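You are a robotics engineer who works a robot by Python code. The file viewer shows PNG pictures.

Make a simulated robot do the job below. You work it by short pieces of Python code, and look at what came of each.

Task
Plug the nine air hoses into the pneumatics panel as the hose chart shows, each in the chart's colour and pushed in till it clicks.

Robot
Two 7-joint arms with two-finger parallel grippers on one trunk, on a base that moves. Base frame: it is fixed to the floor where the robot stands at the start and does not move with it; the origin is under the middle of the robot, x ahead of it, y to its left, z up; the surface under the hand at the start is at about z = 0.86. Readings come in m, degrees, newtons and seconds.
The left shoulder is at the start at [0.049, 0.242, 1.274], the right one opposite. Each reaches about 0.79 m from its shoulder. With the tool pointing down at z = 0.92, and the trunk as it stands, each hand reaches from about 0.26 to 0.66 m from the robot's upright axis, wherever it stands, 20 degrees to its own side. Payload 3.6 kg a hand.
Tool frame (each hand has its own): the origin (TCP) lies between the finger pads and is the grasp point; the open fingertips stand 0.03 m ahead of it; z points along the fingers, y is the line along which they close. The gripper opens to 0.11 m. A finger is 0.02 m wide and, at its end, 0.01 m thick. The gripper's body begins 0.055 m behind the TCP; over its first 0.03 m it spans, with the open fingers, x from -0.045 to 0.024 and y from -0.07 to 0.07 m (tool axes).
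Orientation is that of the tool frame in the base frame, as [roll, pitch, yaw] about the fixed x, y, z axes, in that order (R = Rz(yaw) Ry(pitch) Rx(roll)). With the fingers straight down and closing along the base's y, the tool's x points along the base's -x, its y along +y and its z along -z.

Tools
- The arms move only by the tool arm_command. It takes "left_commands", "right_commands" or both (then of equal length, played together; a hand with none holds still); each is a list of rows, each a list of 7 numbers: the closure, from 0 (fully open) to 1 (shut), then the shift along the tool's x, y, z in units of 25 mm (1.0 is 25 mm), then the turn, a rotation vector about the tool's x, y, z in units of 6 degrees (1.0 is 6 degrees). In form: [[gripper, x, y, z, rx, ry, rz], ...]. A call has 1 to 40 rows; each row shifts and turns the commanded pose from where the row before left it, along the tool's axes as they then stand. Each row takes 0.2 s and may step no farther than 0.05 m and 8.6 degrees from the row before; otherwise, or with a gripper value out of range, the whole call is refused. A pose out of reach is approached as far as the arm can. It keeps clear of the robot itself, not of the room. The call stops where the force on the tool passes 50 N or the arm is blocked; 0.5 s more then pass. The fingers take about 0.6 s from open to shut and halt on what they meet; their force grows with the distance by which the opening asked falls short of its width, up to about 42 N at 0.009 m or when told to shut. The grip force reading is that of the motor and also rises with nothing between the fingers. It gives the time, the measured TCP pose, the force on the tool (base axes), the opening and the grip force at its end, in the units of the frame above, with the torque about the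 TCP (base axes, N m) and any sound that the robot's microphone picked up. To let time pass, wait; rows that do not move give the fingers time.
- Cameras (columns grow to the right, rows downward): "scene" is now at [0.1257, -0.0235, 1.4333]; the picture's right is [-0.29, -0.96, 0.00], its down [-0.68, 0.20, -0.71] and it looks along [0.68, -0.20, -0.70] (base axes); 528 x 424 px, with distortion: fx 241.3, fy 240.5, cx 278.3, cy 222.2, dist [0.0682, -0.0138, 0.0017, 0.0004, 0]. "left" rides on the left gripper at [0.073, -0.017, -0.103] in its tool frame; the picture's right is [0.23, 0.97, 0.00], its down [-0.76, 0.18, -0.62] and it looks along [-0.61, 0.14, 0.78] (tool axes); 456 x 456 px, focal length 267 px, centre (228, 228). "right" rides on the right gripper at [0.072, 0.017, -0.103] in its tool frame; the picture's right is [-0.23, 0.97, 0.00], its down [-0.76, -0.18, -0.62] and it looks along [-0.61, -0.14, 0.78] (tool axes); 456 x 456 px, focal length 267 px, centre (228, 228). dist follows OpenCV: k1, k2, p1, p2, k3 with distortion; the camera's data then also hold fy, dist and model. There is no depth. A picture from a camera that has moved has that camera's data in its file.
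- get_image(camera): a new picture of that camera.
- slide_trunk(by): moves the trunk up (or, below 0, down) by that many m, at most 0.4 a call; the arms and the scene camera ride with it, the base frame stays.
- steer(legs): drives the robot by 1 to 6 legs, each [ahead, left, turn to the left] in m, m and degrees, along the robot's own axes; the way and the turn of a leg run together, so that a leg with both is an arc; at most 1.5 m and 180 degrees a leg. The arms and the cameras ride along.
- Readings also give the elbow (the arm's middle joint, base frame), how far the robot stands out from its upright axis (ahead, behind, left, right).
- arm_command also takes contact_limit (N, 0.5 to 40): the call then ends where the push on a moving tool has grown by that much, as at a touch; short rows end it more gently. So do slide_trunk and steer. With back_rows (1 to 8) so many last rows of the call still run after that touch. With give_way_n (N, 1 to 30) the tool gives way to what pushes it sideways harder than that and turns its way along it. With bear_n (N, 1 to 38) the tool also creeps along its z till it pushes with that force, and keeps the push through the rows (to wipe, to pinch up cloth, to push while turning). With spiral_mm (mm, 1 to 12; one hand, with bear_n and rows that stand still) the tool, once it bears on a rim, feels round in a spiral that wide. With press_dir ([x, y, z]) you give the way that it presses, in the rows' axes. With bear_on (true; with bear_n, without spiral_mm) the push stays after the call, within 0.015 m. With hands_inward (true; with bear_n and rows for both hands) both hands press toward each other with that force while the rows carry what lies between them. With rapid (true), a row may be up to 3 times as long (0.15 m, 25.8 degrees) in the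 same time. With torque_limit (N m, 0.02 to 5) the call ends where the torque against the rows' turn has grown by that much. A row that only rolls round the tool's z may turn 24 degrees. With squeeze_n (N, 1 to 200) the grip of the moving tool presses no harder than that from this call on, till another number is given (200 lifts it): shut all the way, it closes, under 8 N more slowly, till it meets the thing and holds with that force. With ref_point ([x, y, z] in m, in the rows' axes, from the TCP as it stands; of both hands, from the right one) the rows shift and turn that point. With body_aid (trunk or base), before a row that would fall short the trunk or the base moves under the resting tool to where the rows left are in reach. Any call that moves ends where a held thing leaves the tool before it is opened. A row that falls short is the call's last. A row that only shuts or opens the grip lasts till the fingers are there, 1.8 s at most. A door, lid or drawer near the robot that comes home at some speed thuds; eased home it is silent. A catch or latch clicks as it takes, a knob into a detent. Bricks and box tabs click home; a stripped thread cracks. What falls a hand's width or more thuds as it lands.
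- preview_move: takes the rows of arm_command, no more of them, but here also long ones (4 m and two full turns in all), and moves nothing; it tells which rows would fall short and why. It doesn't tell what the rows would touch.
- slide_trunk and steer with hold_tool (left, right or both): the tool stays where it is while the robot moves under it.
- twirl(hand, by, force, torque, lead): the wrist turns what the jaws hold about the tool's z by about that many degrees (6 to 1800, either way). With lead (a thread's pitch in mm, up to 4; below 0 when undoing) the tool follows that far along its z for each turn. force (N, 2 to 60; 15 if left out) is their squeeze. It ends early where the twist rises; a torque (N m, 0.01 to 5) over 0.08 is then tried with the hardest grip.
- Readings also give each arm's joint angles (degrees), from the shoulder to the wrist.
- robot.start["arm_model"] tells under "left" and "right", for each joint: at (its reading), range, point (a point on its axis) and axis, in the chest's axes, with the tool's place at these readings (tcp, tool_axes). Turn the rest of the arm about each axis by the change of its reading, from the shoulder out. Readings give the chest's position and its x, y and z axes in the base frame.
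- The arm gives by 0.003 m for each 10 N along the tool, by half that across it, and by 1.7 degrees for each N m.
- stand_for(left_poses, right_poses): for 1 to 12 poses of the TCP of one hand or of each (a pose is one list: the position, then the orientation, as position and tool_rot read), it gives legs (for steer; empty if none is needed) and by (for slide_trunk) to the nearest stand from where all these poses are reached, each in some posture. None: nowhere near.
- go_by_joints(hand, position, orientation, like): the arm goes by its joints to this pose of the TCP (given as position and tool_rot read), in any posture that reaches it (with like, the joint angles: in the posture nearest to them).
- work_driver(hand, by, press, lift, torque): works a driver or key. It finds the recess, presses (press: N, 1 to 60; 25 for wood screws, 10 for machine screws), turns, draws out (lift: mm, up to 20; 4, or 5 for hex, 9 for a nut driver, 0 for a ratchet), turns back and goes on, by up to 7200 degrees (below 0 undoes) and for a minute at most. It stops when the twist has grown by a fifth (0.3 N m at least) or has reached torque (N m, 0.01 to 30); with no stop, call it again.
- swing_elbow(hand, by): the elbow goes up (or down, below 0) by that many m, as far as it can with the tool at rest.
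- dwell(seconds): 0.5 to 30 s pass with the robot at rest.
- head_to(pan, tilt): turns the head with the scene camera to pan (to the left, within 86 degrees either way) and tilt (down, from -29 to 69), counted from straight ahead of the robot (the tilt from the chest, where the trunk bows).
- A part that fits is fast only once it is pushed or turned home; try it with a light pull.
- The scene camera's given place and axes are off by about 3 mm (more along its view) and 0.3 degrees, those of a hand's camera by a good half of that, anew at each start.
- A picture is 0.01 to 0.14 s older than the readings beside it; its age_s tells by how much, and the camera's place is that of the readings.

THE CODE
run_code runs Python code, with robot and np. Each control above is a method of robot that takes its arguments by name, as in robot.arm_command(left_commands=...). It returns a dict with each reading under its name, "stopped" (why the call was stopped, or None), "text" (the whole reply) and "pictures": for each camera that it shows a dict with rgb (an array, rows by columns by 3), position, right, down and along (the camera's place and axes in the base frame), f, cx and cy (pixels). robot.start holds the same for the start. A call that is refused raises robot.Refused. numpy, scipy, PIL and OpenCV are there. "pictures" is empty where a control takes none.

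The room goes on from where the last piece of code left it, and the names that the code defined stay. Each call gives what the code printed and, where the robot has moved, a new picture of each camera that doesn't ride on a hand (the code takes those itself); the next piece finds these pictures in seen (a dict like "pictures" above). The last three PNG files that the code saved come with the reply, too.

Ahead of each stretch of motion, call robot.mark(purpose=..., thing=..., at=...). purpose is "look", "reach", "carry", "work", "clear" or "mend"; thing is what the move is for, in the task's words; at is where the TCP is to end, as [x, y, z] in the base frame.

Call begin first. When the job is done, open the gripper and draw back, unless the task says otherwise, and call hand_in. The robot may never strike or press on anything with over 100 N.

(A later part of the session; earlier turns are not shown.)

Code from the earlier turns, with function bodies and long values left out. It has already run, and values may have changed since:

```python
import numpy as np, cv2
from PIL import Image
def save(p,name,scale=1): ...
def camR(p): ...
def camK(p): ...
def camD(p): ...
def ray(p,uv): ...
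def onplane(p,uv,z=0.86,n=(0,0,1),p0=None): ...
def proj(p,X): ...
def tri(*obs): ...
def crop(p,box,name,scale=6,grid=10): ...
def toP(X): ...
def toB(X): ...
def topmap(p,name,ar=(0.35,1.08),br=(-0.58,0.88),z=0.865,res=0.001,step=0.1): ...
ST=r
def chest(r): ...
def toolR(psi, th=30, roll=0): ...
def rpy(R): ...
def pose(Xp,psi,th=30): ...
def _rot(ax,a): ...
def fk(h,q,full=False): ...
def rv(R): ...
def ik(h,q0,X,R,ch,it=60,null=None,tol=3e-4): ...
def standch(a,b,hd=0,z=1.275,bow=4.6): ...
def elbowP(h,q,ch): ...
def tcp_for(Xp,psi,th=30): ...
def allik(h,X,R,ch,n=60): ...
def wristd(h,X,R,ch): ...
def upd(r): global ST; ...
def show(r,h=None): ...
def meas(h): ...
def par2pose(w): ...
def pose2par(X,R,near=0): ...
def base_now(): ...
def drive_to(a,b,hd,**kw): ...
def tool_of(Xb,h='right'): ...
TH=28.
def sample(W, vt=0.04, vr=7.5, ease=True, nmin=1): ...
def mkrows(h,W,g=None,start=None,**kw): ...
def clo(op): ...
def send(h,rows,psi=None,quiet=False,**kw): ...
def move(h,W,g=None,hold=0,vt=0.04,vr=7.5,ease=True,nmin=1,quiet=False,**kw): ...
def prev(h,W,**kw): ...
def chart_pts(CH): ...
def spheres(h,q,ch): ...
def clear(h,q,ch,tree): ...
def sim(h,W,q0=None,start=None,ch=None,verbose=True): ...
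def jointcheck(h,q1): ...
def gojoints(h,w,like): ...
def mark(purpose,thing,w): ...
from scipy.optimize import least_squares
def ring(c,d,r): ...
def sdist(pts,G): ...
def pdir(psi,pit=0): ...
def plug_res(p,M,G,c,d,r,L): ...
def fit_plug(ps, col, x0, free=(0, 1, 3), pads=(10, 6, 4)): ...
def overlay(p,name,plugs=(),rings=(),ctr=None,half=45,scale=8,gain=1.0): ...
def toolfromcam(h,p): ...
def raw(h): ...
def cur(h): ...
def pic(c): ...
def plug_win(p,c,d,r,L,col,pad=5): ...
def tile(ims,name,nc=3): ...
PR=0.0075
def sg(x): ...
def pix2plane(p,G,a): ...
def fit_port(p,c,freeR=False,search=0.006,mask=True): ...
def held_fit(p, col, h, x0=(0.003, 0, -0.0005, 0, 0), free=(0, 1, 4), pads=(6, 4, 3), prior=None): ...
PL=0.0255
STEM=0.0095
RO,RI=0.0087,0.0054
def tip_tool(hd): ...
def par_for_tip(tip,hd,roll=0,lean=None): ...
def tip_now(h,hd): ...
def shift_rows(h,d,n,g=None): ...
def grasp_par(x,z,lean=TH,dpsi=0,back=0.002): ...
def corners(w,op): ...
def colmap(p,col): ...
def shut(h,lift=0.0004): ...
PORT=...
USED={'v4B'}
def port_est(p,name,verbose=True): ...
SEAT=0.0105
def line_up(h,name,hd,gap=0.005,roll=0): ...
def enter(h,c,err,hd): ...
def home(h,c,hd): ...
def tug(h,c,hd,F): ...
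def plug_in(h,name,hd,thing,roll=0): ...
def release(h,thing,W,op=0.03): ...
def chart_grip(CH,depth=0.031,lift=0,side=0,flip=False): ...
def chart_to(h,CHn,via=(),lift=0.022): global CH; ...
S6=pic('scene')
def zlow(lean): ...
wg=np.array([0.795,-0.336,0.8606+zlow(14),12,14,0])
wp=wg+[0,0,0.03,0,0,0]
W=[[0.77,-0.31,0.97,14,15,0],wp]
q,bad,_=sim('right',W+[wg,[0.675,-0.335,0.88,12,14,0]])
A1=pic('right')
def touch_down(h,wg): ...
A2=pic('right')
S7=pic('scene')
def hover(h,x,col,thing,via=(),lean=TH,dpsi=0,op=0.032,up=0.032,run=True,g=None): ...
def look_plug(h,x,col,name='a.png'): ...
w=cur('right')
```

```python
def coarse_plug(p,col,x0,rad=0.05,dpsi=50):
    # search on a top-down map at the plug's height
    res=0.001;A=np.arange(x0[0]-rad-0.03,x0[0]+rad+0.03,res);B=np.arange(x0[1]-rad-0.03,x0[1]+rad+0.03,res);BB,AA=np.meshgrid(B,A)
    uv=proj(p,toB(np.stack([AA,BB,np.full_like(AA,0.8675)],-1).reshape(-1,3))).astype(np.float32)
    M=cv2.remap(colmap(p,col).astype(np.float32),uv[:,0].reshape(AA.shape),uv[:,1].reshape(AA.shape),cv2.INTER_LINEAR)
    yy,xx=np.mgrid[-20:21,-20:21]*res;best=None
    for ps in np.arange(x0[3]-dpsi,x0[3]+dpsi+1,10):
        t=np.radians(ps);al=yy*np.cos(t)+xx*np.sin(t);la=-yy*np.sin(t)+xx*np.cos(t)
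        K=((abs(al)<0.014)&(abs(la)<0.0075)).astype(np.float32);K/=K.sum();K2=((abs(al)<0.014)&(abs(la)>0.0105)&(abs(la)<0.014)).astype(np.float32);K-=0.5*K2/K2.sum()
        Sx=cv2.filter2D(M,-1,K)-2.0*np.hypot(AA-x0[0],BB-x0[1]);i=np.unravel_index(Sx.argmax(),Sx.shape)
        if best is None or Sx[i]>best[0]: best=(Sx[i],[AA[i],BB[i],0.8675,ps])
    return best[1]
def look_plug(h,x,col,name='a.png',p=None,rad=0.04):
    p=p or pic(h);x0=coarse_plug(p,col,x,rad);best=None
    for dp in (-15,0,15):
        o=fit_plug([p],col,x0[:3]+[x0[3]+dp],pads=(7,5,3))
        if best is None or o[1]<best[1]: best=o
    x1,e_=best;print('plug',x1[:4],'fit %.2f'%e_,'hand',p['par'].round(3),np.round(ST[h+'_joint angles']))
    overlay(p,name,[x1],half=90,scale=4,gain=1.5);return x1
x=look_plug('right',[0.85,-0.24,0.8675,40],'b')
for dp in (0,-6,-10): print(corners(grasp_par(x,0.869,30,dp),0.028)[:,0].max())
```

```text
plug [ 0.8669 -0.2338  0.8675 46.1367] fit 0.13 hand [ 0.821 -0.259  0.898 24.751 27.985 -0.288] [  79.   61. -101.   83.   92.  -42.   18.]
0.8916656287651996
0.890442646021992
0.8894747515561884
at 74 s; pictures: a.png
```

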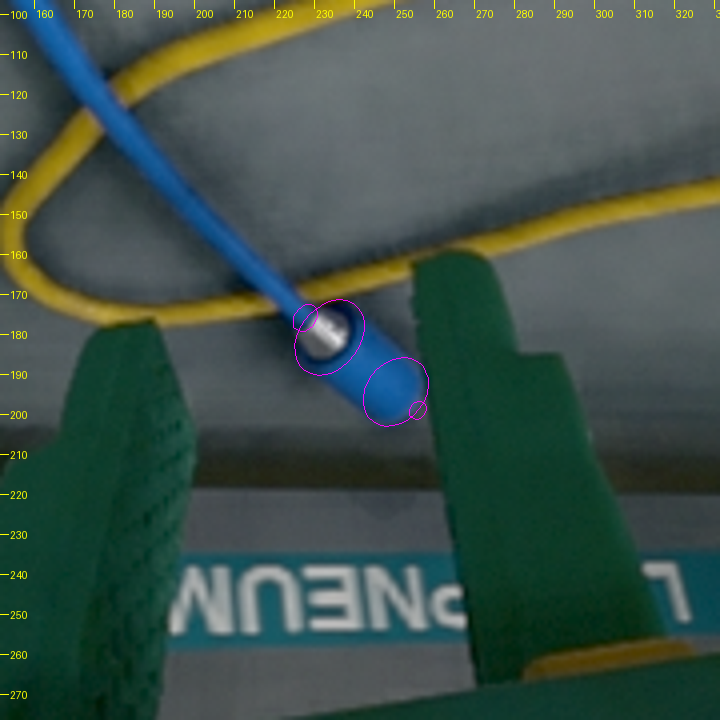

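```python
LAT={'right':-0.0013,'left':0.0}
def grab(h,x,col,lean=TH,dpsi=0,back=0.002,pre=()):
    wg=grasp_par(x,0.8603+zlow(lean),lean,dpsi,back);t=np.radians(wg[3]);wg[:2]-=LAT[h]*np.array([-np.sin(t),np.cos(t)])
    if np.linalg.norm((cur(h)-wg)[:2])>0.008: pre=list(pre)+[wg+[0,0,0.022,0,0,0]]
    move(h,list(pre)+[wg+[0,0,0.006,0,0,0]],vt=0.016,vr=6,quiet=True)
    r=upd(robot.arm_command(**{h+'_commands':shift_rows(h,(0,0,-0.0105),4)},contact_limit=3));w=raw(h);zt=w[2]-zlow(w[4]);print('  touch',bool(r['stopped']),'table z %.4f'%zt)
    if not r['stopped'] or zt>0.863: print('  ODD TOUCH');return None
    if not shut(h): print('  BAD GRIP');return None
    p=pic(h);up=0.0075-zlow(lean)+0.0002;x0=np.array([back,LAT[h],up,0,TH-lean-2.0])
    o=held_fit(p,col,h,x0=x0);print('  held',o[0],o[3]);global HELDPIC;HELDPIC=overlay(p,None,[o[1]],half=35,scale=7,gain=1.6);return o[0]
def carry(h,name,hd,via,thing,col,gap=0.018,roll=0,vt=0.035,**kw):
    wt=par_for_tip(np.array(PORT[name])-[gap,0,0],hd,roll);W=list(via)+[wt];q,bad,wo=sim(h,W+[wt+[gap+SEAT,0,0,0,0,0]]);assert bad==0 and wo['chart'][0]>0.015
    mark('carry',thing,wt+[gap+SEAT,0,0,0,0,0]);r=move(h,W,vt=vt,**kw)
    p=pic(h);c=port_est(p,name);o=held_fit(p,col,h,x0=hd) if col in 'yb' else None;print('  held now',None if o is None else (o[0],o[3]))
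    X,R=toolfromcam(h,p);tt,d=tip_tool(hd);dp=toP(R@d);xp=np.r_[toP(X+R@(tt-d*(PL/2+STEM))),np.degrees(np.arctan2(dp[1],dp[0])),np.degrees(np.arcsin(dp[2])),PR,PL]
    tile([HELDPIC,overlay(p,None,[xp],[(c,RO),(c,0.003)],ctr=(228,197),half=35,scale=7,gain=1.6),Image.fromarray(p['rgb']).resize((490,490))],'a.png');return p
hd=grab('right',x,'b',lean=31,dpsi=-4,back=0.003)
if hd is not None:
    w=cur('right')
    G2=carry('right','gripB',hd,[w+[-0.02,-0.012,0.04,-3,0,0],[0.78,-0.19,1.07,15,31,0],[0.785,-0.10,1.13,2,32,0]],'blue hose plug to GRIPPER B','b',gap=0.022)
```

```text
touch True table z 0.8613
opening 0.0122 42.0 None
  held [ 0.0059 -0.0007 -0.0009  0.     -4.4175] 0.119
sim n 15 bad 0 maxjump 12 q [106.  43. -97. 100.  95. -89.  92.] elbow [ 0.56 -0.33  1.32] {'chart': (0.255, 'cam', 12), 'panel': (-0.008, 'body', 0), 'table/wall': (0.073, 'cam', 0)}
t=81.1 stopped=None
 right par=[ 0.8077 -0.0894  1.132  -0.3118 32.2489 -0.1263] F=[ 0.  -0.2 -0.1] T=[ 0.04 -0.03  0.01] open=0.0122 grip=41.9 q=[105  46 -96 107  95 -92  97] elbow=[ 0.549 -0.343  1.319]
  >> right joints allow a turn about the tool's z of: [70.0, -270.0]
  rings: gripB [-2.8 -0.6] 0.63 125 | gripA [2.1 0.3] 0.81 673 -> [0.  2.1 0.3]
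  held now (array([ 0.0133, -0.004 , -0.0009,  0.    , 42.9453]), 0.459)
at 81 s; pictures: scene, a.png
```

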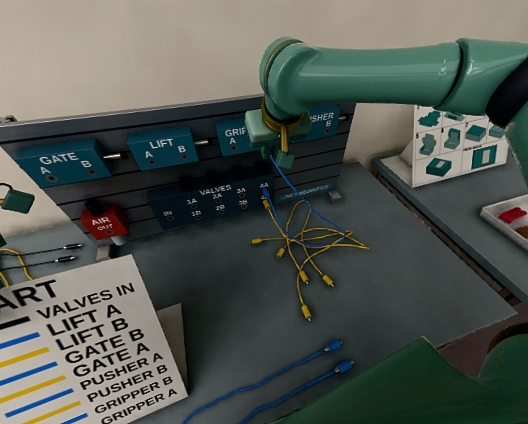

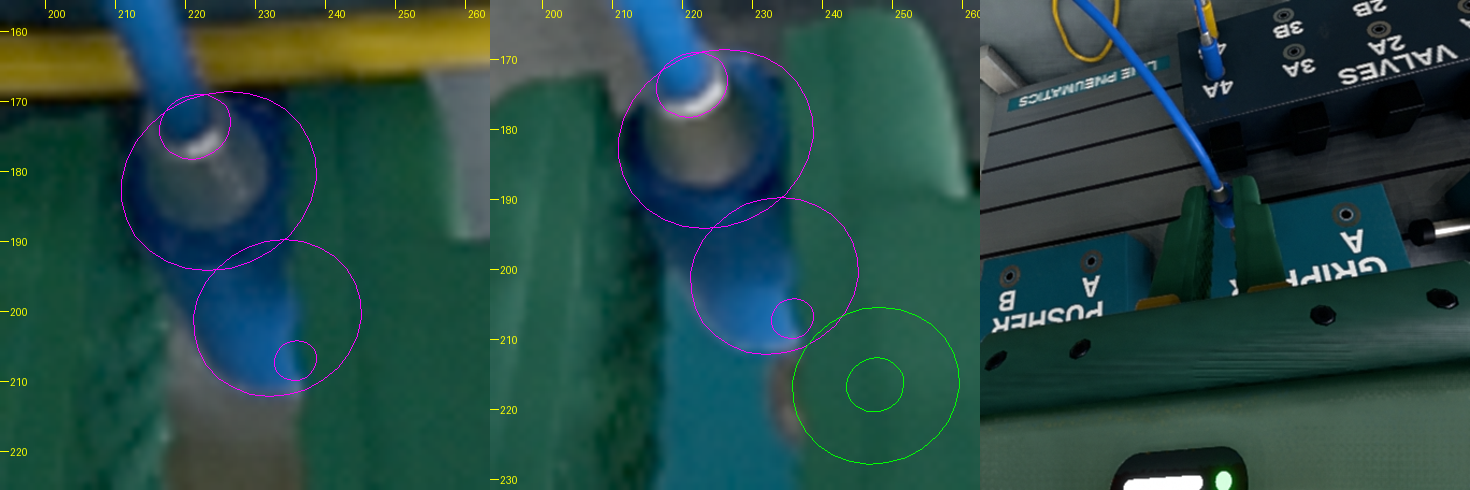

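```python
print(G2['par'])
for a in (0.853,0.855,0.857,0.859):
    print(a,[ (k,o[0][1:].round(4),o[1]) for k in ('gripA','gripB','pushA','pushB','v3A','v2A') for o in [fit_port(G2,(a,)+tuple(PORT[k][1:]),search=0.006)] if o])
crop(G2,(200,160,400,260),'a.png',6)
```

```text
[ 0.8061 -0.0914  1.1345 -0.1577 32.2454 -0.036 ]
0.853 [('gripA', array([-0.023 ,  1.1349]), 0.91), ('gripB', array([-0.0929,  1.1336]), 0.78), ('pushA', array([-0.2001,  1.1339]), 0.85), ('pushB', array([-0.2679,  1.1335]), 0.76), ('v3A', array([-0.0259,  0.9881]), 0.86), ('v2A', array([0.0389, 0.9891]), 0.93)]
0.855 [('gripA', array([-0.0225,  1.1341]), 0.75), ('gripB', array([-0.0931,  1.1328]), 0.78), ('pushA', array([-0.2015,  1.1331]), 0.77), ('pushB', array([-0.27  ,  1.1327]), 0.74), ('v3A', array([-0.0254,  0.9856]), 0.87), ('v2A', array([0.0402, 0.9867]), 0.86)]
0.857 [('gripA', array([-0.0219,  1.1333]), 0.81), ('gripB', array([-0.0934,  1.1319]), 0.78), ('pushA', array([-0.2029,  1.1323]), 0.89), ('pushB', array([-0.2722,  1.1319]), 0.27), ('v3A', array([-0.0248,  0.9832]), 0.8), ('v2A', array([0.0415, 0.9842]), 0.83)]
0.859 [('gripA', array([-0.0213,  1.1326]), 0.7), ('gripB', array([-0.0936,  1.1311]), 0.75), ('pushA', array([-0.2043,  1.1315]), 0.76), ('pushB', array([-0.2744,  1.1311]), 0.21), ('v3A', array([-0.0243,  0.9807]), 0.41), ('v2A', array([0.0427, 0.9818]), 0.79)]
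at 81 s; pictures: a.png
```

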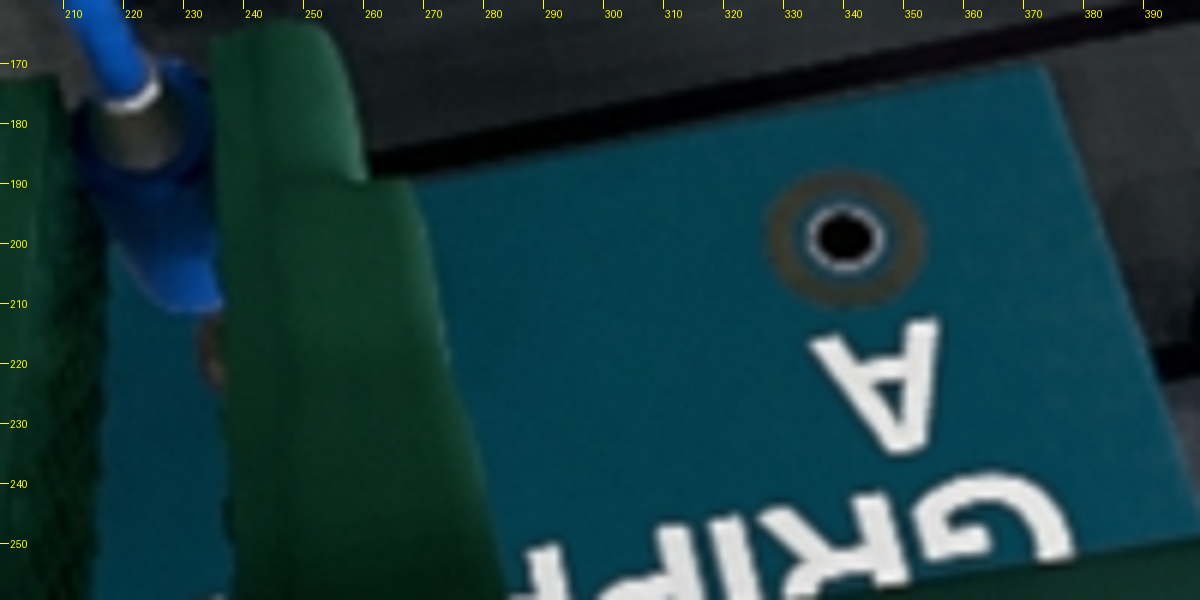

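```python
for a in (0.849,0.851,0.853):
    print(a,pix2plane(G2,np.array([[232.3,218.5],[326.6,199.5],[353.8,199.5]]),a)[:,1:].round(4).tolist(),[ (k,o[0][1:].round(4)) for k in ('gripA','pushA','pushB') for o in [fit_port(G2,(a,)+tuple(PORT[k][1:]),search=0.006)] if o])
hd[1]=-0.001
PORT.update(gripB=(0.851,-0.0895,1.1353),gripA=(0.851,-0.0236,1.1357),pushA=(0.851,-0.1987,1.1347),pushB=(0.851,-0.2655,1.1343))
mark('work','blue hose plug into GRIPPER B',par_for_tip(np.array(PORT['gripB'])+[SEAT,0,0],hd))
move('right',[par_for_tip(np.array(PORT['gripB'])-[0.006,0,0],hd)],vt=0.008,quiet=True)
def view_port(h,name,hd,p=None,fn='a.png'):
    p=p or pic(h);c=port_est(p,name);X,R=toolfromcam(h,p);tt,d=tip_tool(hd);dp=toP(R@d);xp=np.r_[toP(X+R@(tt-d*(PL/2+STEM))),np.degrees(np.arctan2(dp[1],dp[0])),np.degrees(np.arcsin(dp[2])),PR,PL]
    overlay(p,fn,[xp],[(c,RO),(c,0.003)],ctr=(228,197),half=35,scale=8,gain=1.6);err=c-tip_now(h,hd);print('offset mm',(err*1000).round(1));return p,c,err
G3,c,err=view_port('right','gripB',hd)
```

```text
0.849 [[-0.0973, 1.1357], [-0.0327, 1.1349], [-0.0162, 1.1385]] [('gripA', array([-0.0242,  1.1365])), ('pushA', array([-0.1972,  1.1355])), ('pushB', array([-0.2635,  1.1351]))]
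0.851 [[-0.0975, 1.1349], [-0.0322, 1.1341], [-0.0155, 1.1377]] [('gripA', array([-0.0236,  1.1357])), ('pushA', array([-0.1986,  1.1347])), ('pushB', array([-0.2657,  1.1343]))]
0.853 [[-0.0978, 1.1341], [-0.0317, 1.1333], [-0.0148, 1.137]] [('gripA', array([-0.023 ,  1.1349])), ('pushA', array([-0.2001,  1.1339])), ('pushB', array([-0.2679,  1.1335]))]
  rings: gripB [0.8 0.6] 0.51 237 | gripA [-0.5  0. ] 0.72 797 -> [ 0.  -0.5  0. ]
offset mm [ 4.6 -1.6 -0.1]
at 82 s; pictures: scene, a.png
```

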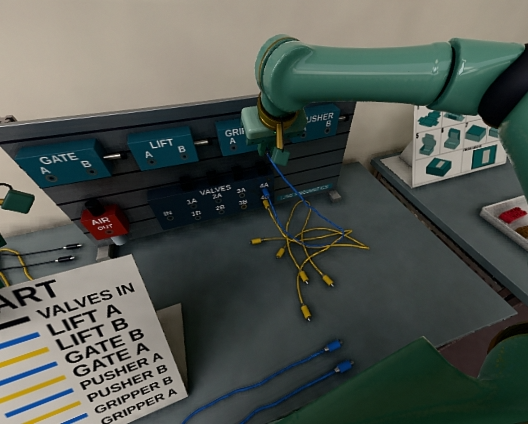

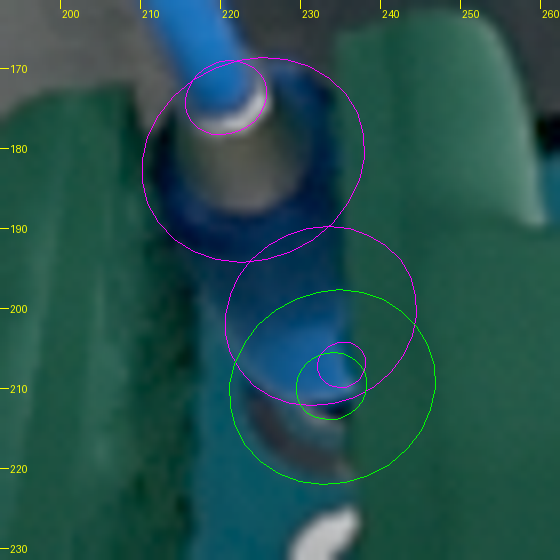

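```python
def finish(h,name,hd,c,err):
    r,dep=enter(h,c,err,hd)
    if r['stopped'] and dep<0.002: print('  ON THE RIM');return False
    r,F,dep=home(h,c,hd)
    if not r.get('heard'): print('  NO CLICK');return False
    r,F,mv=tug(h,c,hd,F);ok=bool(F[0]>2 and mv>-0.002 and not r.get('heard'))
    if ok: USED.add(name)
    return ok
err[1]+=0.0011;c[1]+=0.0011
ok=finish('right','gripB',hd,c,err);print(ok)
```

```text
entered mm 4.0 F [ 0.1 -0.1 -0.3] False None
  home mm 9.4 F [-8.6 -1.2  0.7] heard None
  NO CLICK
False
at 85 s; pictures: scene
```

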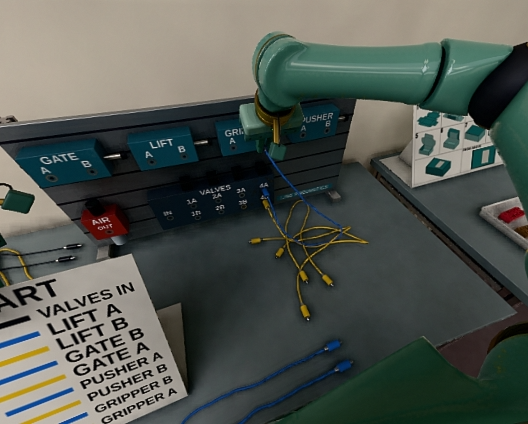

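```python
r=send('right',shift_rows('right',(0.005,0,0),2),contact_limit=15);F=toP(r['right_contact_force']);print(tip_now('right',hd))
if r.get('heard'):
    r,F,mv=tug('right',c,hd,F)
G4=pic('right');print(tip_now('right',hd),[fit_port(G4,(a,)+PORT['gripA'][1:]) for a in (0.851,0.855)])
overlay(G4,'a.png',ctr=(228,197),half=35,scale=8,gain=1.6)
```

```text
t=85.9 stopped=None
 right par=[ 0.8371 -0.0874  1.1361 -0.1122 31.9976  0.2017] F=[-10.   -2.1  -1.4] T=[-0.03  0.26 -0.06] open=0.0122 grip=41.7 q=[104  42 -95  99  95 -90  92] elbow=[ 0.56  -0.328  1.311]
  >> right joints allow a turn about the tool's z of: [80.0, -260.0]
  >> heard: snap
[ 0.8652 -0.0884  1.1355]
  tug F [ 2.5 -0.9  0.2] moved mm -0.0 heard None
[ 0.8643 -0.089   1.1346] [(array([ 0.851 , -0.0236,  1.136 ]), 0.81, 976), (array([ 0.855 , -0.0223,  1.1341]), 0.7, 933)]
at 87 s; pictures: scene, a.png
```

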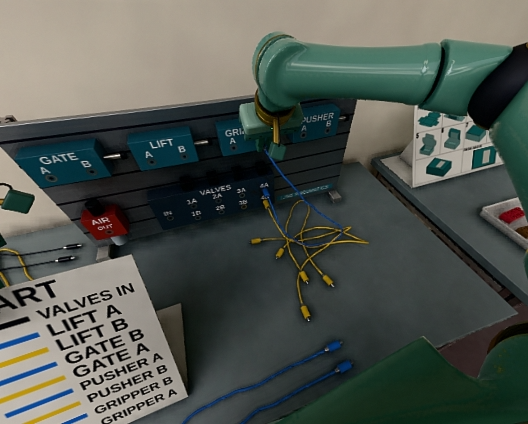

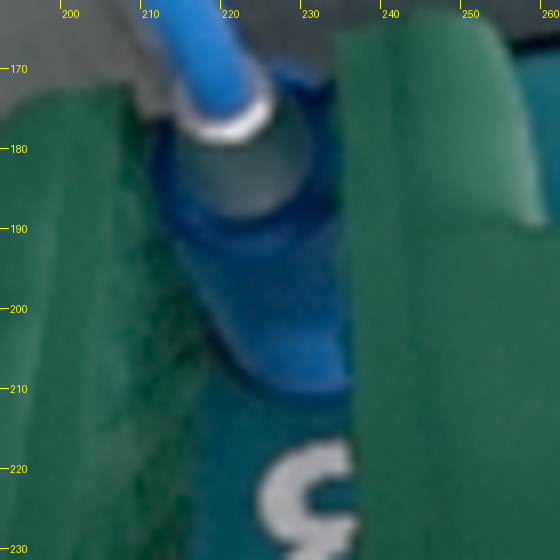

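```python
USED.add('gripB')
PORT.update(gripA=(0.854,-0.0228,1.1347),pushA=(0.854,-0.198,1.1337),pushB=(0.854,-0.2632,1.1333),liftB=(0.854,0.0865,1.135),liftA=(0.854,0.1515,1.135),gateB=(0.854,0.2605,1.135),gateA=(0.854,0.3255,1.135),vIN=(0.857,0.170,0.9665),air=(0.857,0.310,0.967))
def home(h,c,hd):
    dep=tip_now(h,hd)[0]-c[0];d=SEAT+0.0055-dep
    r=send(h,shift_rows(h,(d,0,0),int(np.ceil(d/0.003))),contact_limit=25,quiet=True);F=toP(r[h+'_contact_force']);dep=tip_now(h,hd)[0]-c[0]
    print('  home mm %.1f'%(dep*1000),'F',F.round(1),'heard',r.get('heard'))
    if not r.get('heard') and dep>0.004 and F[0]>-18:
        r=send(h,shift_rows(h,(0.005,0,0),2),contact_limit=15,quiet=True);F=toP(r[h+'_contact_force']);dep=tip_now(h,hd)[0]-c[0]
        print('  more mm %.1f'%(dep*1000),'F',F.round(1),'heard',r.get('heard'))
    return r,F,dep
def tug(h,c,hd,F):
    back=max(0,-F[0])*0.00045+0.0024;d0=tip_now(h,hd)[0]
    r=send(h,shift_rows(h,(-back,0,0),2)+shift_rows(h,(0,0,0),2),quiet=True);F=toP(r[h+'_contact_force'])
    print('  tug F',F.round(1),'moved mm %.1f'%((tip_now(h,hd)[0]-d0)*1000),'heard',r.get('heard'));return r,F,tip_now(h,hd)[0]-d0
release('right','blue hose plug in GRIPPER B',[[0.74,-0.085,1.17,10,26,0],[0.64,-0.11,1.08,45,22,0]])
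R8=pic('right');S8=pic('scene');topmap(R8,'a.png',ar=(0.55,0.92),br=(-0.36,0.12),z=0.865,res=0.0005,step=0.05);topmap(S8,'b.png',ar=(0.48,0.92),br=(-0.42,0.1),z=0.865,res=0.0006,step=0.05)
```

```text
t=89.8 stopped=None
 right par=[ 0.6411 -0.1081  1.0815 45.0426 22.0388  0.0897] F=[0.2 0.1 0.3] T=[-0.01  0.02  0.  ] open=0.0302 grip=0.0 q=[ 96  69 -90 134 106 -84  51] elbow=[ 0.462 -0.427  1.279]
  >> right joints allow a turn about the tool's z of: [120.0, -220.0]
at 90 s; pictures: scene, a.png, b.png
```

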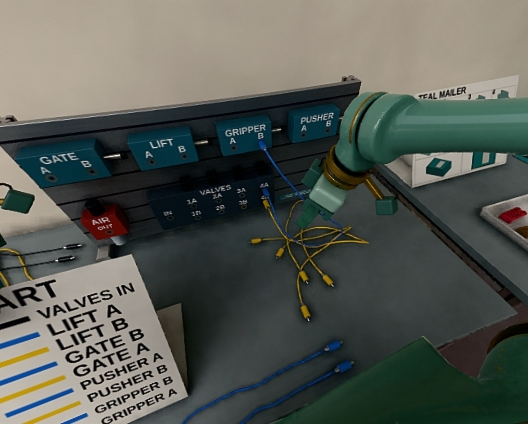

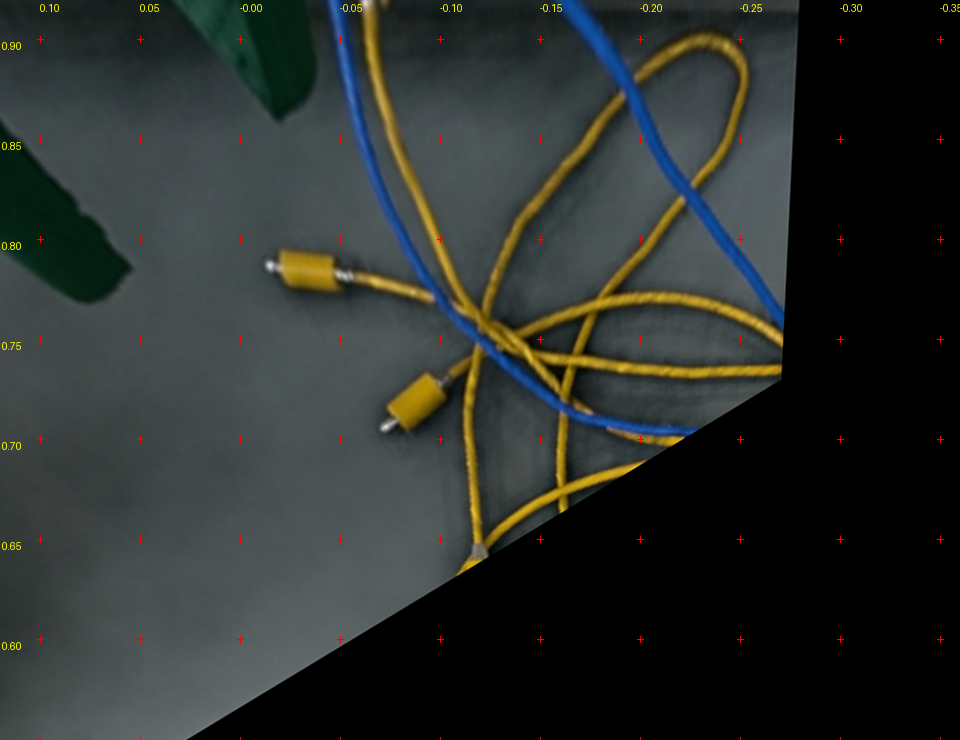

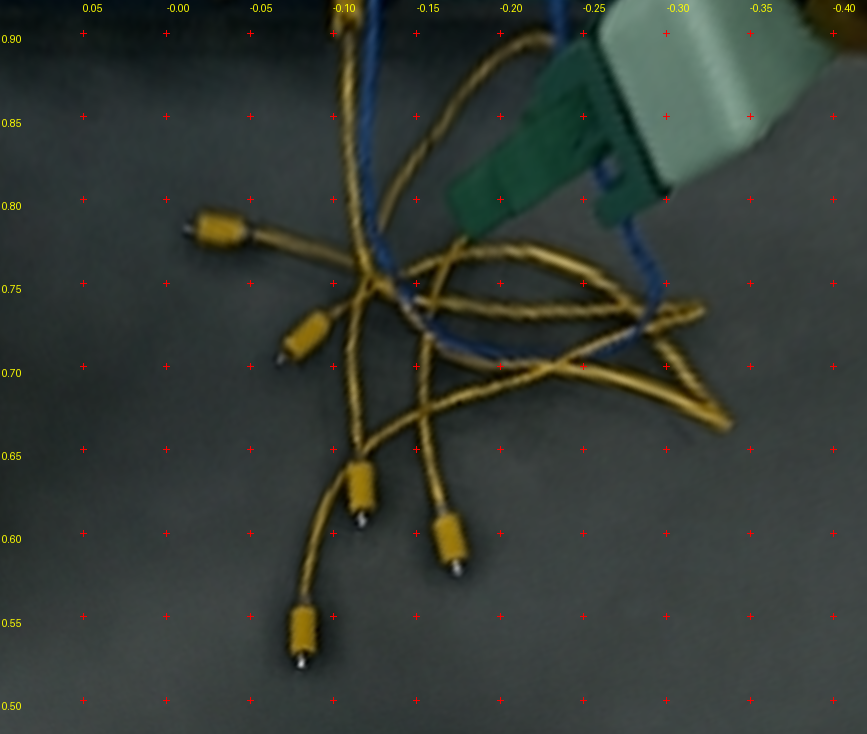

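```python
x,e_=fit_plug([R8],'y',[0.784,-0.033,0.8675,84],pads=(5,3));print(x,e_)
x=hover('right',x,'y','yellow hose plug',via=[[0.69,-0.03,0.99,75,12,0],[0.76,-0.02,0.93,88,8,0]],lean=7,dpsi=6,up=0.028)
print(corners(grasp_par(x,0.866,7,6,0),0.032).round(3)[:8]);print(ST['right_contact_force'])
```

```text
[ 0.7822 -0.0375  0.8675 83.9853  0.      0.0075  0.0255] 0.0990094532355164
sim n 12 bad 0 maxjump 9 q [ 73.  27. -91.  69. 104. -81. -20.] elbow [ 0.58 -0.25  1.17] {'chart': (0.204, 'body', 5), 'panel': (0.018, 'body', 11), 'table/wall': (0.073, 'body', 11)}
plug [ 0.7835 -0.0504  0.8675 82.5791] fit 0.24 hand [ 0.783 -0.041  0.893 89.937  7.066  0.096] [ 76.  28. -91.  71. 107. -84. -18.]
[[ 0.838 -0.038  0.949]
 [ 0.838 -0.043  0.994]
 [ 0.73  -0.035  0.949]
 [ 0.73  -0.041  0.994]
 [ 0.837 -0.085  0.943]
 [ 0.837 -0.091  0.988]
 [ 0.729 -0.083  0.943]
 [ 0.729 -0.088  0.988]]
[0.2, -0.1, 0.2]
at 93 s; pictures: scene, a.png
```

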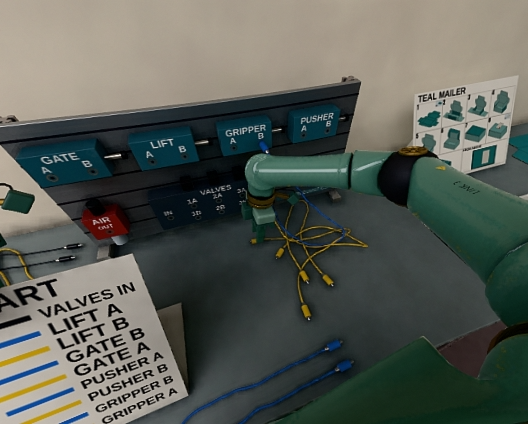

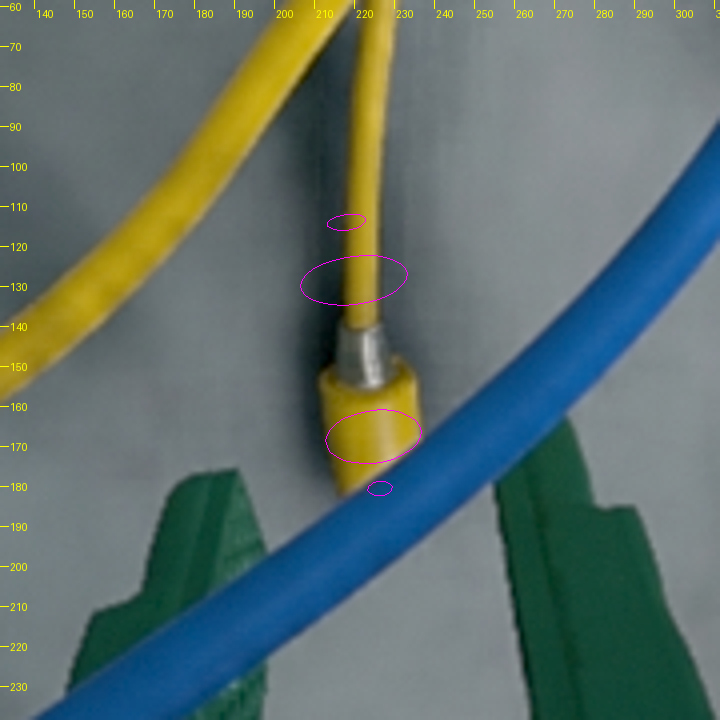

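```python
xa=np.array([0.7845,-0.034,0.8675,84])
wg=grasp_par(xa,0.8603+zlow(7),7,6,-0.002);wg[0]+=-0.0013
r=move('right',[wg+[0,0,0.006,0,0,0]],vt=0.008,quiet=True,contact_limit=4)
if not r['stopped']:
    r=upd(robot.arm_command(right_commands=shift_rows('right',(0,0,-0.0105),4),contact_limit=3));w=raw('right');print('table z',w[2]-zlow(w[4]))
    if w[2]-zlow(w[4])<0.863 and shut('right'):
        w=cur('right');wn=np.array([0.755,0.085,w[2]+0.001,72,7,0]);W=[w+[-0.004,0.025,0.004,0,0,0],wn];sim('right',W+[wn+[0,0,0.003,0,21,0]])
        mark('carry','yellow hose plug, out from under the other hoses',wn)
        move('right',W,vt=0.022)
S9=pic('scene');topmap(S9,'a.png',ar=(0.48,0.92),br=(-0.36,0.2),z=0.865,res=0.0007,step=0.05)
A1=pic('right');save(A1,'b.png',1.3)
```

```text
table z 0.8609050722816842
opening 0.0124 41.6 None
sim n 9 bad 0 maxjump 9 q [ 68.  25. -89.  79.  89. -57.   2.] elbow [ 0.57 -0.24  1.14] {'chart': (0.126, 'body', 4), 'panel': (0.02, 'body', 0), 'table/wall': (0.067, 'body', 8)}
t=98.5 stopped=None
 right par=[ 0.7533  0.0853  0.8687 72.2999  6.7655 -0.2016] F=[ 0.3 -0.4  0. ] T=[-0.04 -0.01  0.02] open=0.0124 grip=42.3 q=[ 74  12 -94  66  99 -80  12] elbow=[ 0.59  -0.169  1.166]
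  >> right joints allow a turn about the tool's z of: [160.0, -180.0]
at 99 s; pictures: scene, a.png, b.png
```

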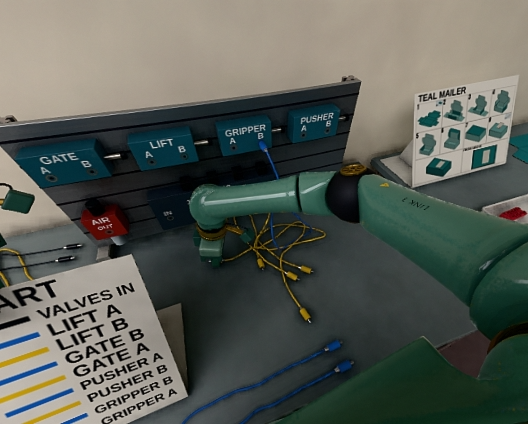

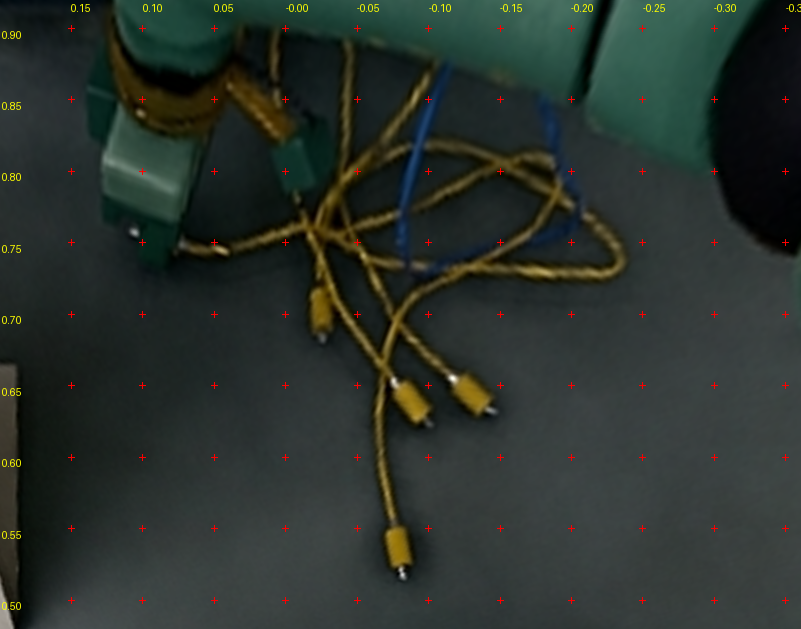

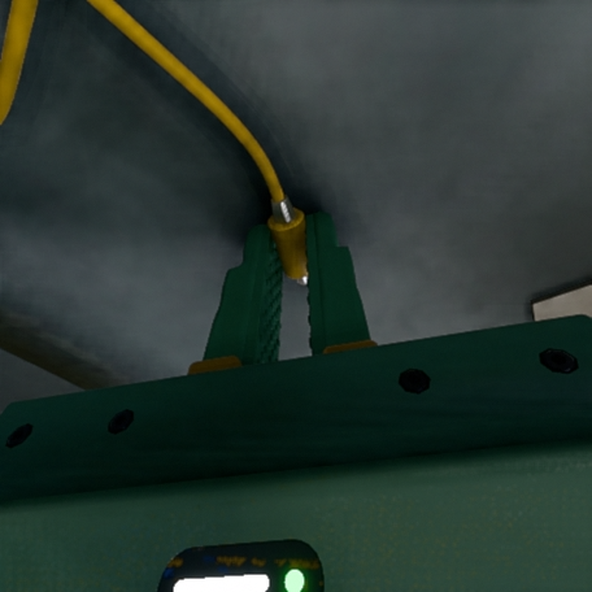

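```python
w=cur('right');z0=raw('right')[2]
mark('reach','yellow hose plug, leaning grip',w)
send('right',shift_rows('right',(0,0,0.8668-z0),1)+[[clo(0.021),0,0,0,0,0,0]],quiet=True)
w=cur('right');t=np.radians(w[3]);wn=w+[-0.004*np.cos(t),-0.004*np.sin(t),0.006,6,21,0]
move('right',[wn],vr=7)
x=look_plug('right',[w[0],w[1],0.8675,75],'y')
```

```text
t=101.5 stopped=None
 right par=[ 0.7525  0.0811  0.8705 78.3107 28.2207  0.0191] F=[-0.6  0.2 -0.2] T=[0.01 0.   0.01] open=0.0213 grip=0.0 q=[ 67  25 -87  78  94 -59  -8] elbow=[ 0.571 -0.243  1.14 ]
  >> right joints allow a turn about the tool's z of: [180.0, -160.0]
plug [  0.7535   0.0716   0.8675 101.3815] fit 0.21 hand [ 0.753  0.082  0.871 78.175 27.935  0.028] [ 67.  25. -87.  78.  94. -59.  -8.]
at 102 s; pictures: scene, a.png
```

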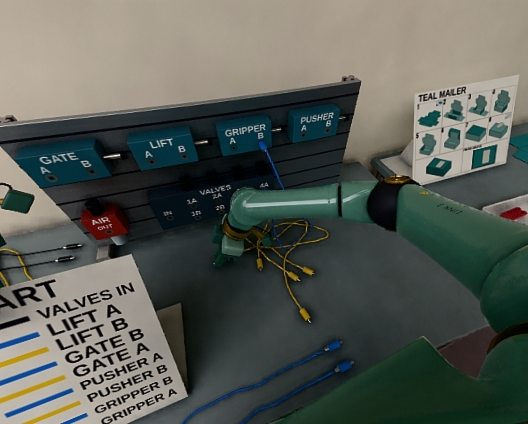

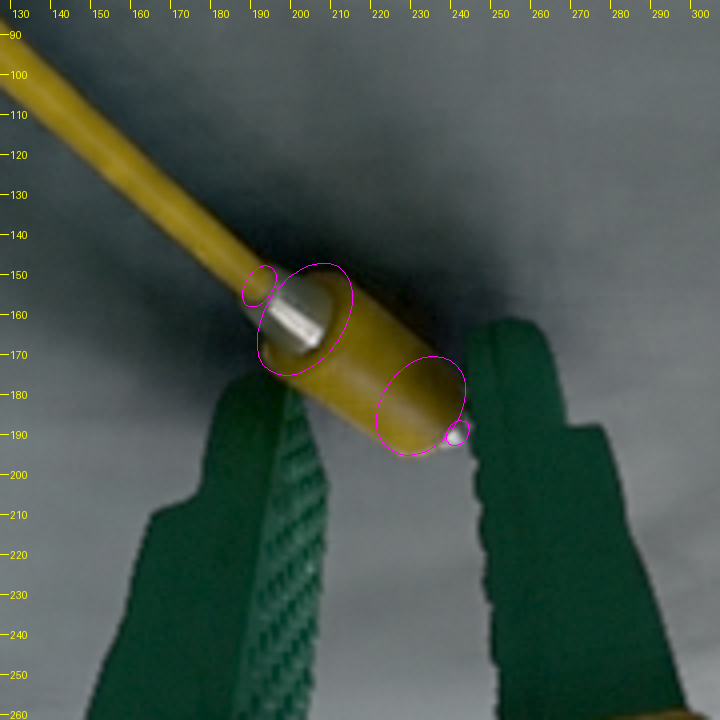

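```python
wg=grasp_par(x,0.8603+zlow(TH)+0.004,TH,-2,0.003);t=np.radians(wg[3]);wg[:2]-=LAT['right']*np.array([-np.sin(t),np.cos(t)])
move('right',[wg],g=clo(0.026),vt=0.006,vr=7,quiet=True)
x=look_plug('right',x,'y',name='b.png')
def grab(h,x,col,lean=TH,dpsi=0,back=0.002,pre=()):
    wg=grasp_par(x,0.8603+zlow(lean),lean,dpsi,back);t=np.radians(wg[3]);wg[:2]-=LAT[h]*np.array([-np.sin(t),np.cos(t)]);w=cur(h)
    if np.linalg.norm((w-wg)[:2])>0.008 and w[2]-wg[2]>0.022: pre=list(pre)+[wg+[0,0,0.022,0,0,0]]
    dz=min(0.006,max(0.003,w[2]-wg[2]))
    move(h,list(pre)+[wg+[0,0,dz,0,0,0]],vt=0.016,vr=6,quiet=True)
    r=upd(robot.arm_command(**{h+'_commands':shift_rows(h,(0,0,-dz-0.0045),4)},contact_limit=3));w=raw(h);zt=w[2]-zlow(w[4]);print('  touch',bool(r['stopped']),'table z %.4f'%zt)
    if not r['stopped'] or zt>0.863: print('  ODD TOUCH');return None
    if not shut(h): print('  BAD GRIP');return None
    p=pic(h);up=0.0075-zlow(lean)+0.0002;x0=np.array([back,LAT[h],up,0,TH-lean-2.0])
    o=held_fit(p,col,h,x0=x0);print('  held',o[0],o[3]);global HELDPIC;HELDPIC=overlay(p,None,[o[1]],half=35,scale=7,gain=1.6);return o[0]
if np.linalg.norm(x[:2]-cur('right')[:2])<0.009 and abs(x[3]-cur('right')[3])<14:
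    hd=grab('right',x,'y')
    if hd is not None:
        w=cur('right')
        G2=carry('right','v1B',hd,[w+[0.005,0.005,0.035,-25,0,0],[0.785,0.10,0.935,20,TH,0]],'yellow hose plug to VALVE 1B','y')
```

```text
plug [ 0.7552  0.0717  0.8675 99.5583] fit 0.30 hand [ 0.753  0.069  0.872 99.629 28.064  0.041] [ 67.  22. -82.  67. 111. -71. -38.]
  touch True table z 0.8608
opening 0.0126 41.8 None
  held [ 0.0022 -0.0008 -0.0005  0.     -4.2544] 0.201
sim n 19 bad 0 maxjump 10 q [ 76.   8. -89.  69.  66. -85. 100.] elbow [ 0.59 -0.15  1.18] {'chart': (0.064, 'fore', 16), 'panel': (0.039, 'body', 0), 'table/wall': (0.071, 'body', 0)}
t=109.0 stopped=None
 right par=[ 0.8145  0.1068  0.9454 -0.2115 32.3721 -0.3741] F=[-0.2 -0.6  0. ] T=[-0.02 -0.01  0.01] open=0.0126 grip=41.9 q=[ 74  10 -88  78  66 -91 107] elbow=[ 0.592 -0.158  1.162]
  >> right joints allow a turn about the tool's z of: [100.0, -280.0]
  rings: v2B [-3.2 -0.4] 0.87 513 | v1B [-1.9 -0. ] 0.89 211 | vIN [-0.7  0.5] 0.79 795 -> [ 0.  -1.8  0.1]
  held now (array([ 0.0011, -0.0003, -0.0005,  0.    ,  9.0885]), 0.305)
at 110 s; pictures: scene, b.png, a.png
```

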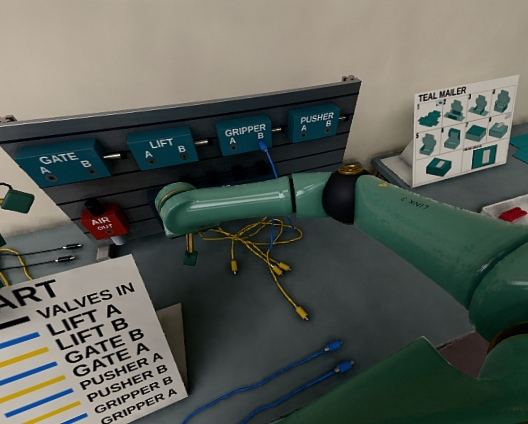

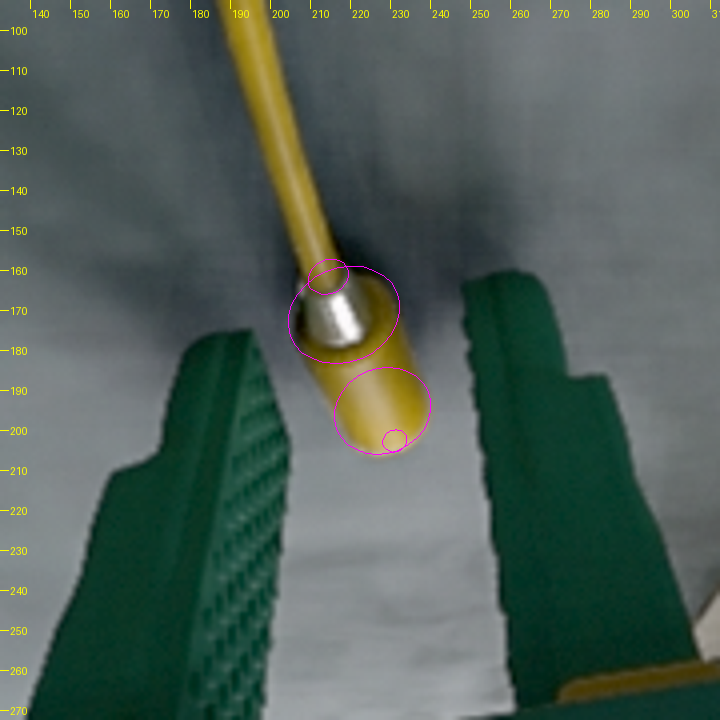

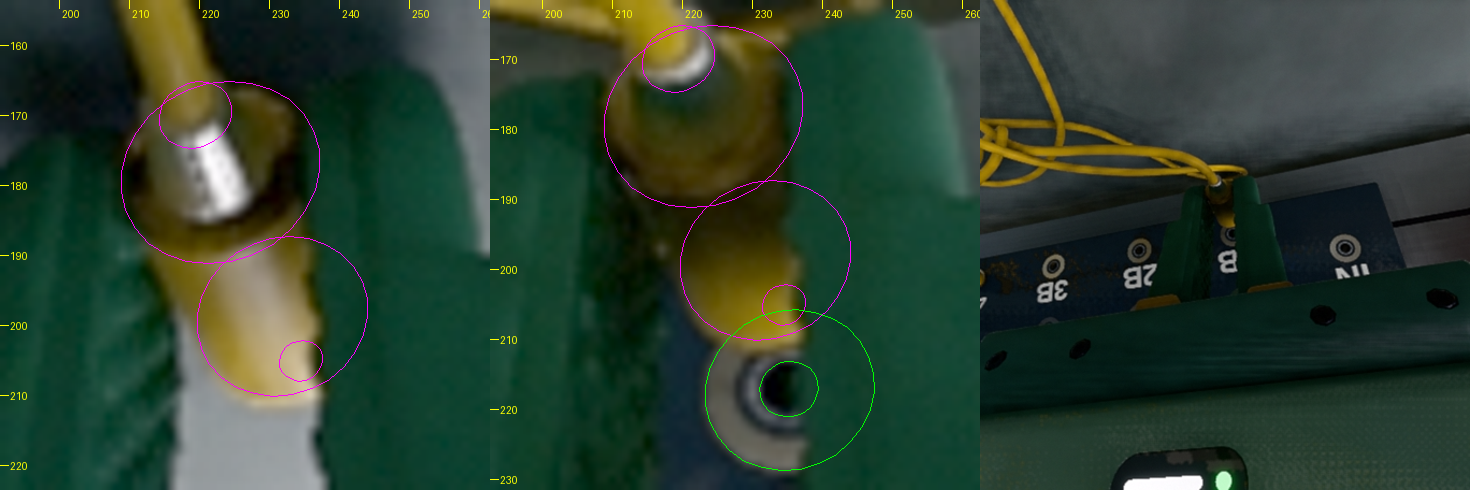

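```python
CAMFWD={'right':0.003,'left':0.0}
def fwd(p):
    h='right' if p.get('hand','right')=='right' else 'left';return dict(p,position=p['position']+CAMFWD[h]*camR(p)[:,2])
_pic=pic
def pic(c):
    p=_pic(c);p['hand']=c;return p
def port_est(p,name,verbose=True):
    p=fwd(p);rs=[];ws=[];txt=[]
    for k,c in PORT.items():
        if k in USED or np.linalg.norm(np.array(c)-PORT[name])>0.085: continue
        uv=proj(p,toB(c))
        if not(5<uv[0]<452 and 5<uv[1]<275): continue
        o=fit_port(p,c,search=0.004)
        if o is None: continue
        d=o[0]-c;txt.append('%s %s %.2f %d'%(k,(d[1:]*1000).round(1),o[1],o[2]))
        if o[1]>0.6 and o[2]>180 and np.abs(d).max()<0.0055: rs.append(d);ws.append(o[2]*o[1]**2)
    d=np.average(rs,axis=0,weights=ws) if rs else np.zeros(3)
    if verbose: print('  rings:',' | '.join(txt),'->',(d*1000).round(1))
    return np.array(PORT[name])+d
def held_xp(p,h,hd):
    X,R=toolfromcam(h,p);tt,d=tip_tool(hd);dp=toP(R@d);return np.r_[toP(X+R@(tt-d*(PL/2+STEM))),np.degrees(np.arctan2(dp[1],dp[0])),np.degrees(np.arcsin(dp[2])),PR,PL]
def held_rows(p,h,hd,ringrow,noserow):
    def f(v):
        y=np.array(hd,float);y[0]=v[0]*1e-3;y[4]=v[1];x=held_xp(p,h,y);c=toB(x[:3]);d=pdir(x[3],x[4])
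        return [proj(p,ring(c-d*(PL/2+0.008),d,0.0026))[:,1].max()-ringrow,proj(p,ring(c+d*PL/2,d,PR))[:,1].max()-noserow]
    v=least_squares(f,[hd[0]*1e3,hd[4]],diff_step=1e-3).x;y=np.array(hd,float);y[0]=v[0]*1e-3;y[4]=v[1];print('held',y);return y
def plug_in(h,name,hd,thing,roll=0):
    mark('work',thing,par_for_tip(np.array(PORT[name])+[SEAT,0,0],hd,roll))
    p,c,err=line_up(h,name,hd,roll=roll);return finish(h,name,hd,c,err),c
hd=held_rows(G2,'right',hd,173.9,211.8)
ok,c=plug_in('right','v1B',hd,'yellow hose plug into VALVE 1B');print(ok)
```

```text
held [ 0.0034 -0.0008 -0.0005  0.     -1.0561]
  rings: v2B [-1.2  0.3] 0.92 547 | v1B [-1.2  0.6] 0.85 209 | vIN [-1.7  0.7] 0.83 839 -> [ 0.  -1.4  0.5]
  rings: v2B [-2.4 -0.8] 0.83 566 | v1B [-2.2 -0.3] 0.58 134 | vIN [-2.8 -0.3] 0.88 972 -> [ 0.  -2.7 -0.5]
  offset mm [ 5.8 -0.1  0.4]
t=112.3 stopped=stopped in row 4 (right hand): the force on the tool changed by as much as was asked; the commanded pose now lies on the row's line, as far along as the tool got
 right par=[ 0.8353  0.103   0.9438  0.1153 29.0944  0.1027] F=[-0.9  1.8 -2. ] T=[0.04 0.09 0.11] open=0.0126 grip=42.1 q=[ 76   8 -88  70  70 -87  98] elbow=[ 0.598 -0.149  1.176]
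  >> right joints allow a turn about the tool's z of: [110.0, -270.0]
  >> stopped in row 4 (right hand): the force on the tool changed by as much as was asked; the commanded pose now lies on the row's line, as far along as the tool got
  entered mm 4.0 F [-0.9  1.8 -2. ] True None
  home mm 10.9 F [-10.    0.5  -2.5] heard snap
  tug F [ 2.3  1.1 -2.5] moved mm -0.1 heard None
True
at 115 s; pictures: scene
```

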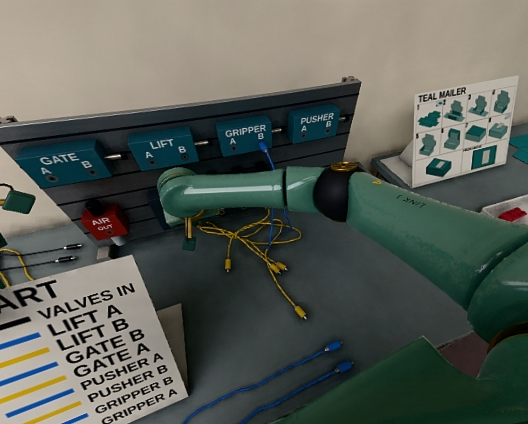

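```python
W=[[0.76,0.07,1.02,5,22,0],[0.68,-0.02,1.10,30,8,0]];sim('right',W)
release('right','yellow hose plug in VALVE 1B',W)
R9=pic('right');S10=pic('scene');save(R9,'a.png',2.2);topmap(R9,'b.png',ar=(0.55,0.92),br=(-0.30,0.18),z=0.865,res=0.0005,step=0.05)
```

```text
sim n 11 bad 0 maxjump 7 q [  91.   39.  -79.  114.  123. -115.   87.] elbow [ 0.57 -0.31  1.27] {'chart': (0.08, 'cam', 2), 'panel': (0.051, 'body', 0), 'table/wall': (0.15, 'body', 0)}
t=118.2 stopped=None
 right par=[ 0.68   -0.0181  1.0999 29.9834  7.8941 -0.0606] F=[1.2 0.6 0.1] T=[-0.   -0.03  0.01] open=0.0304 grip=0.1 q=[  92   38  -79  113  124 -116   87] elbow=[ 0.573 -0.306  1.267]
  >> right joints allow a turn about the tool's z of: [120.0, -290.0]
at 118 s; pictures: scene, a.png, b.png
```

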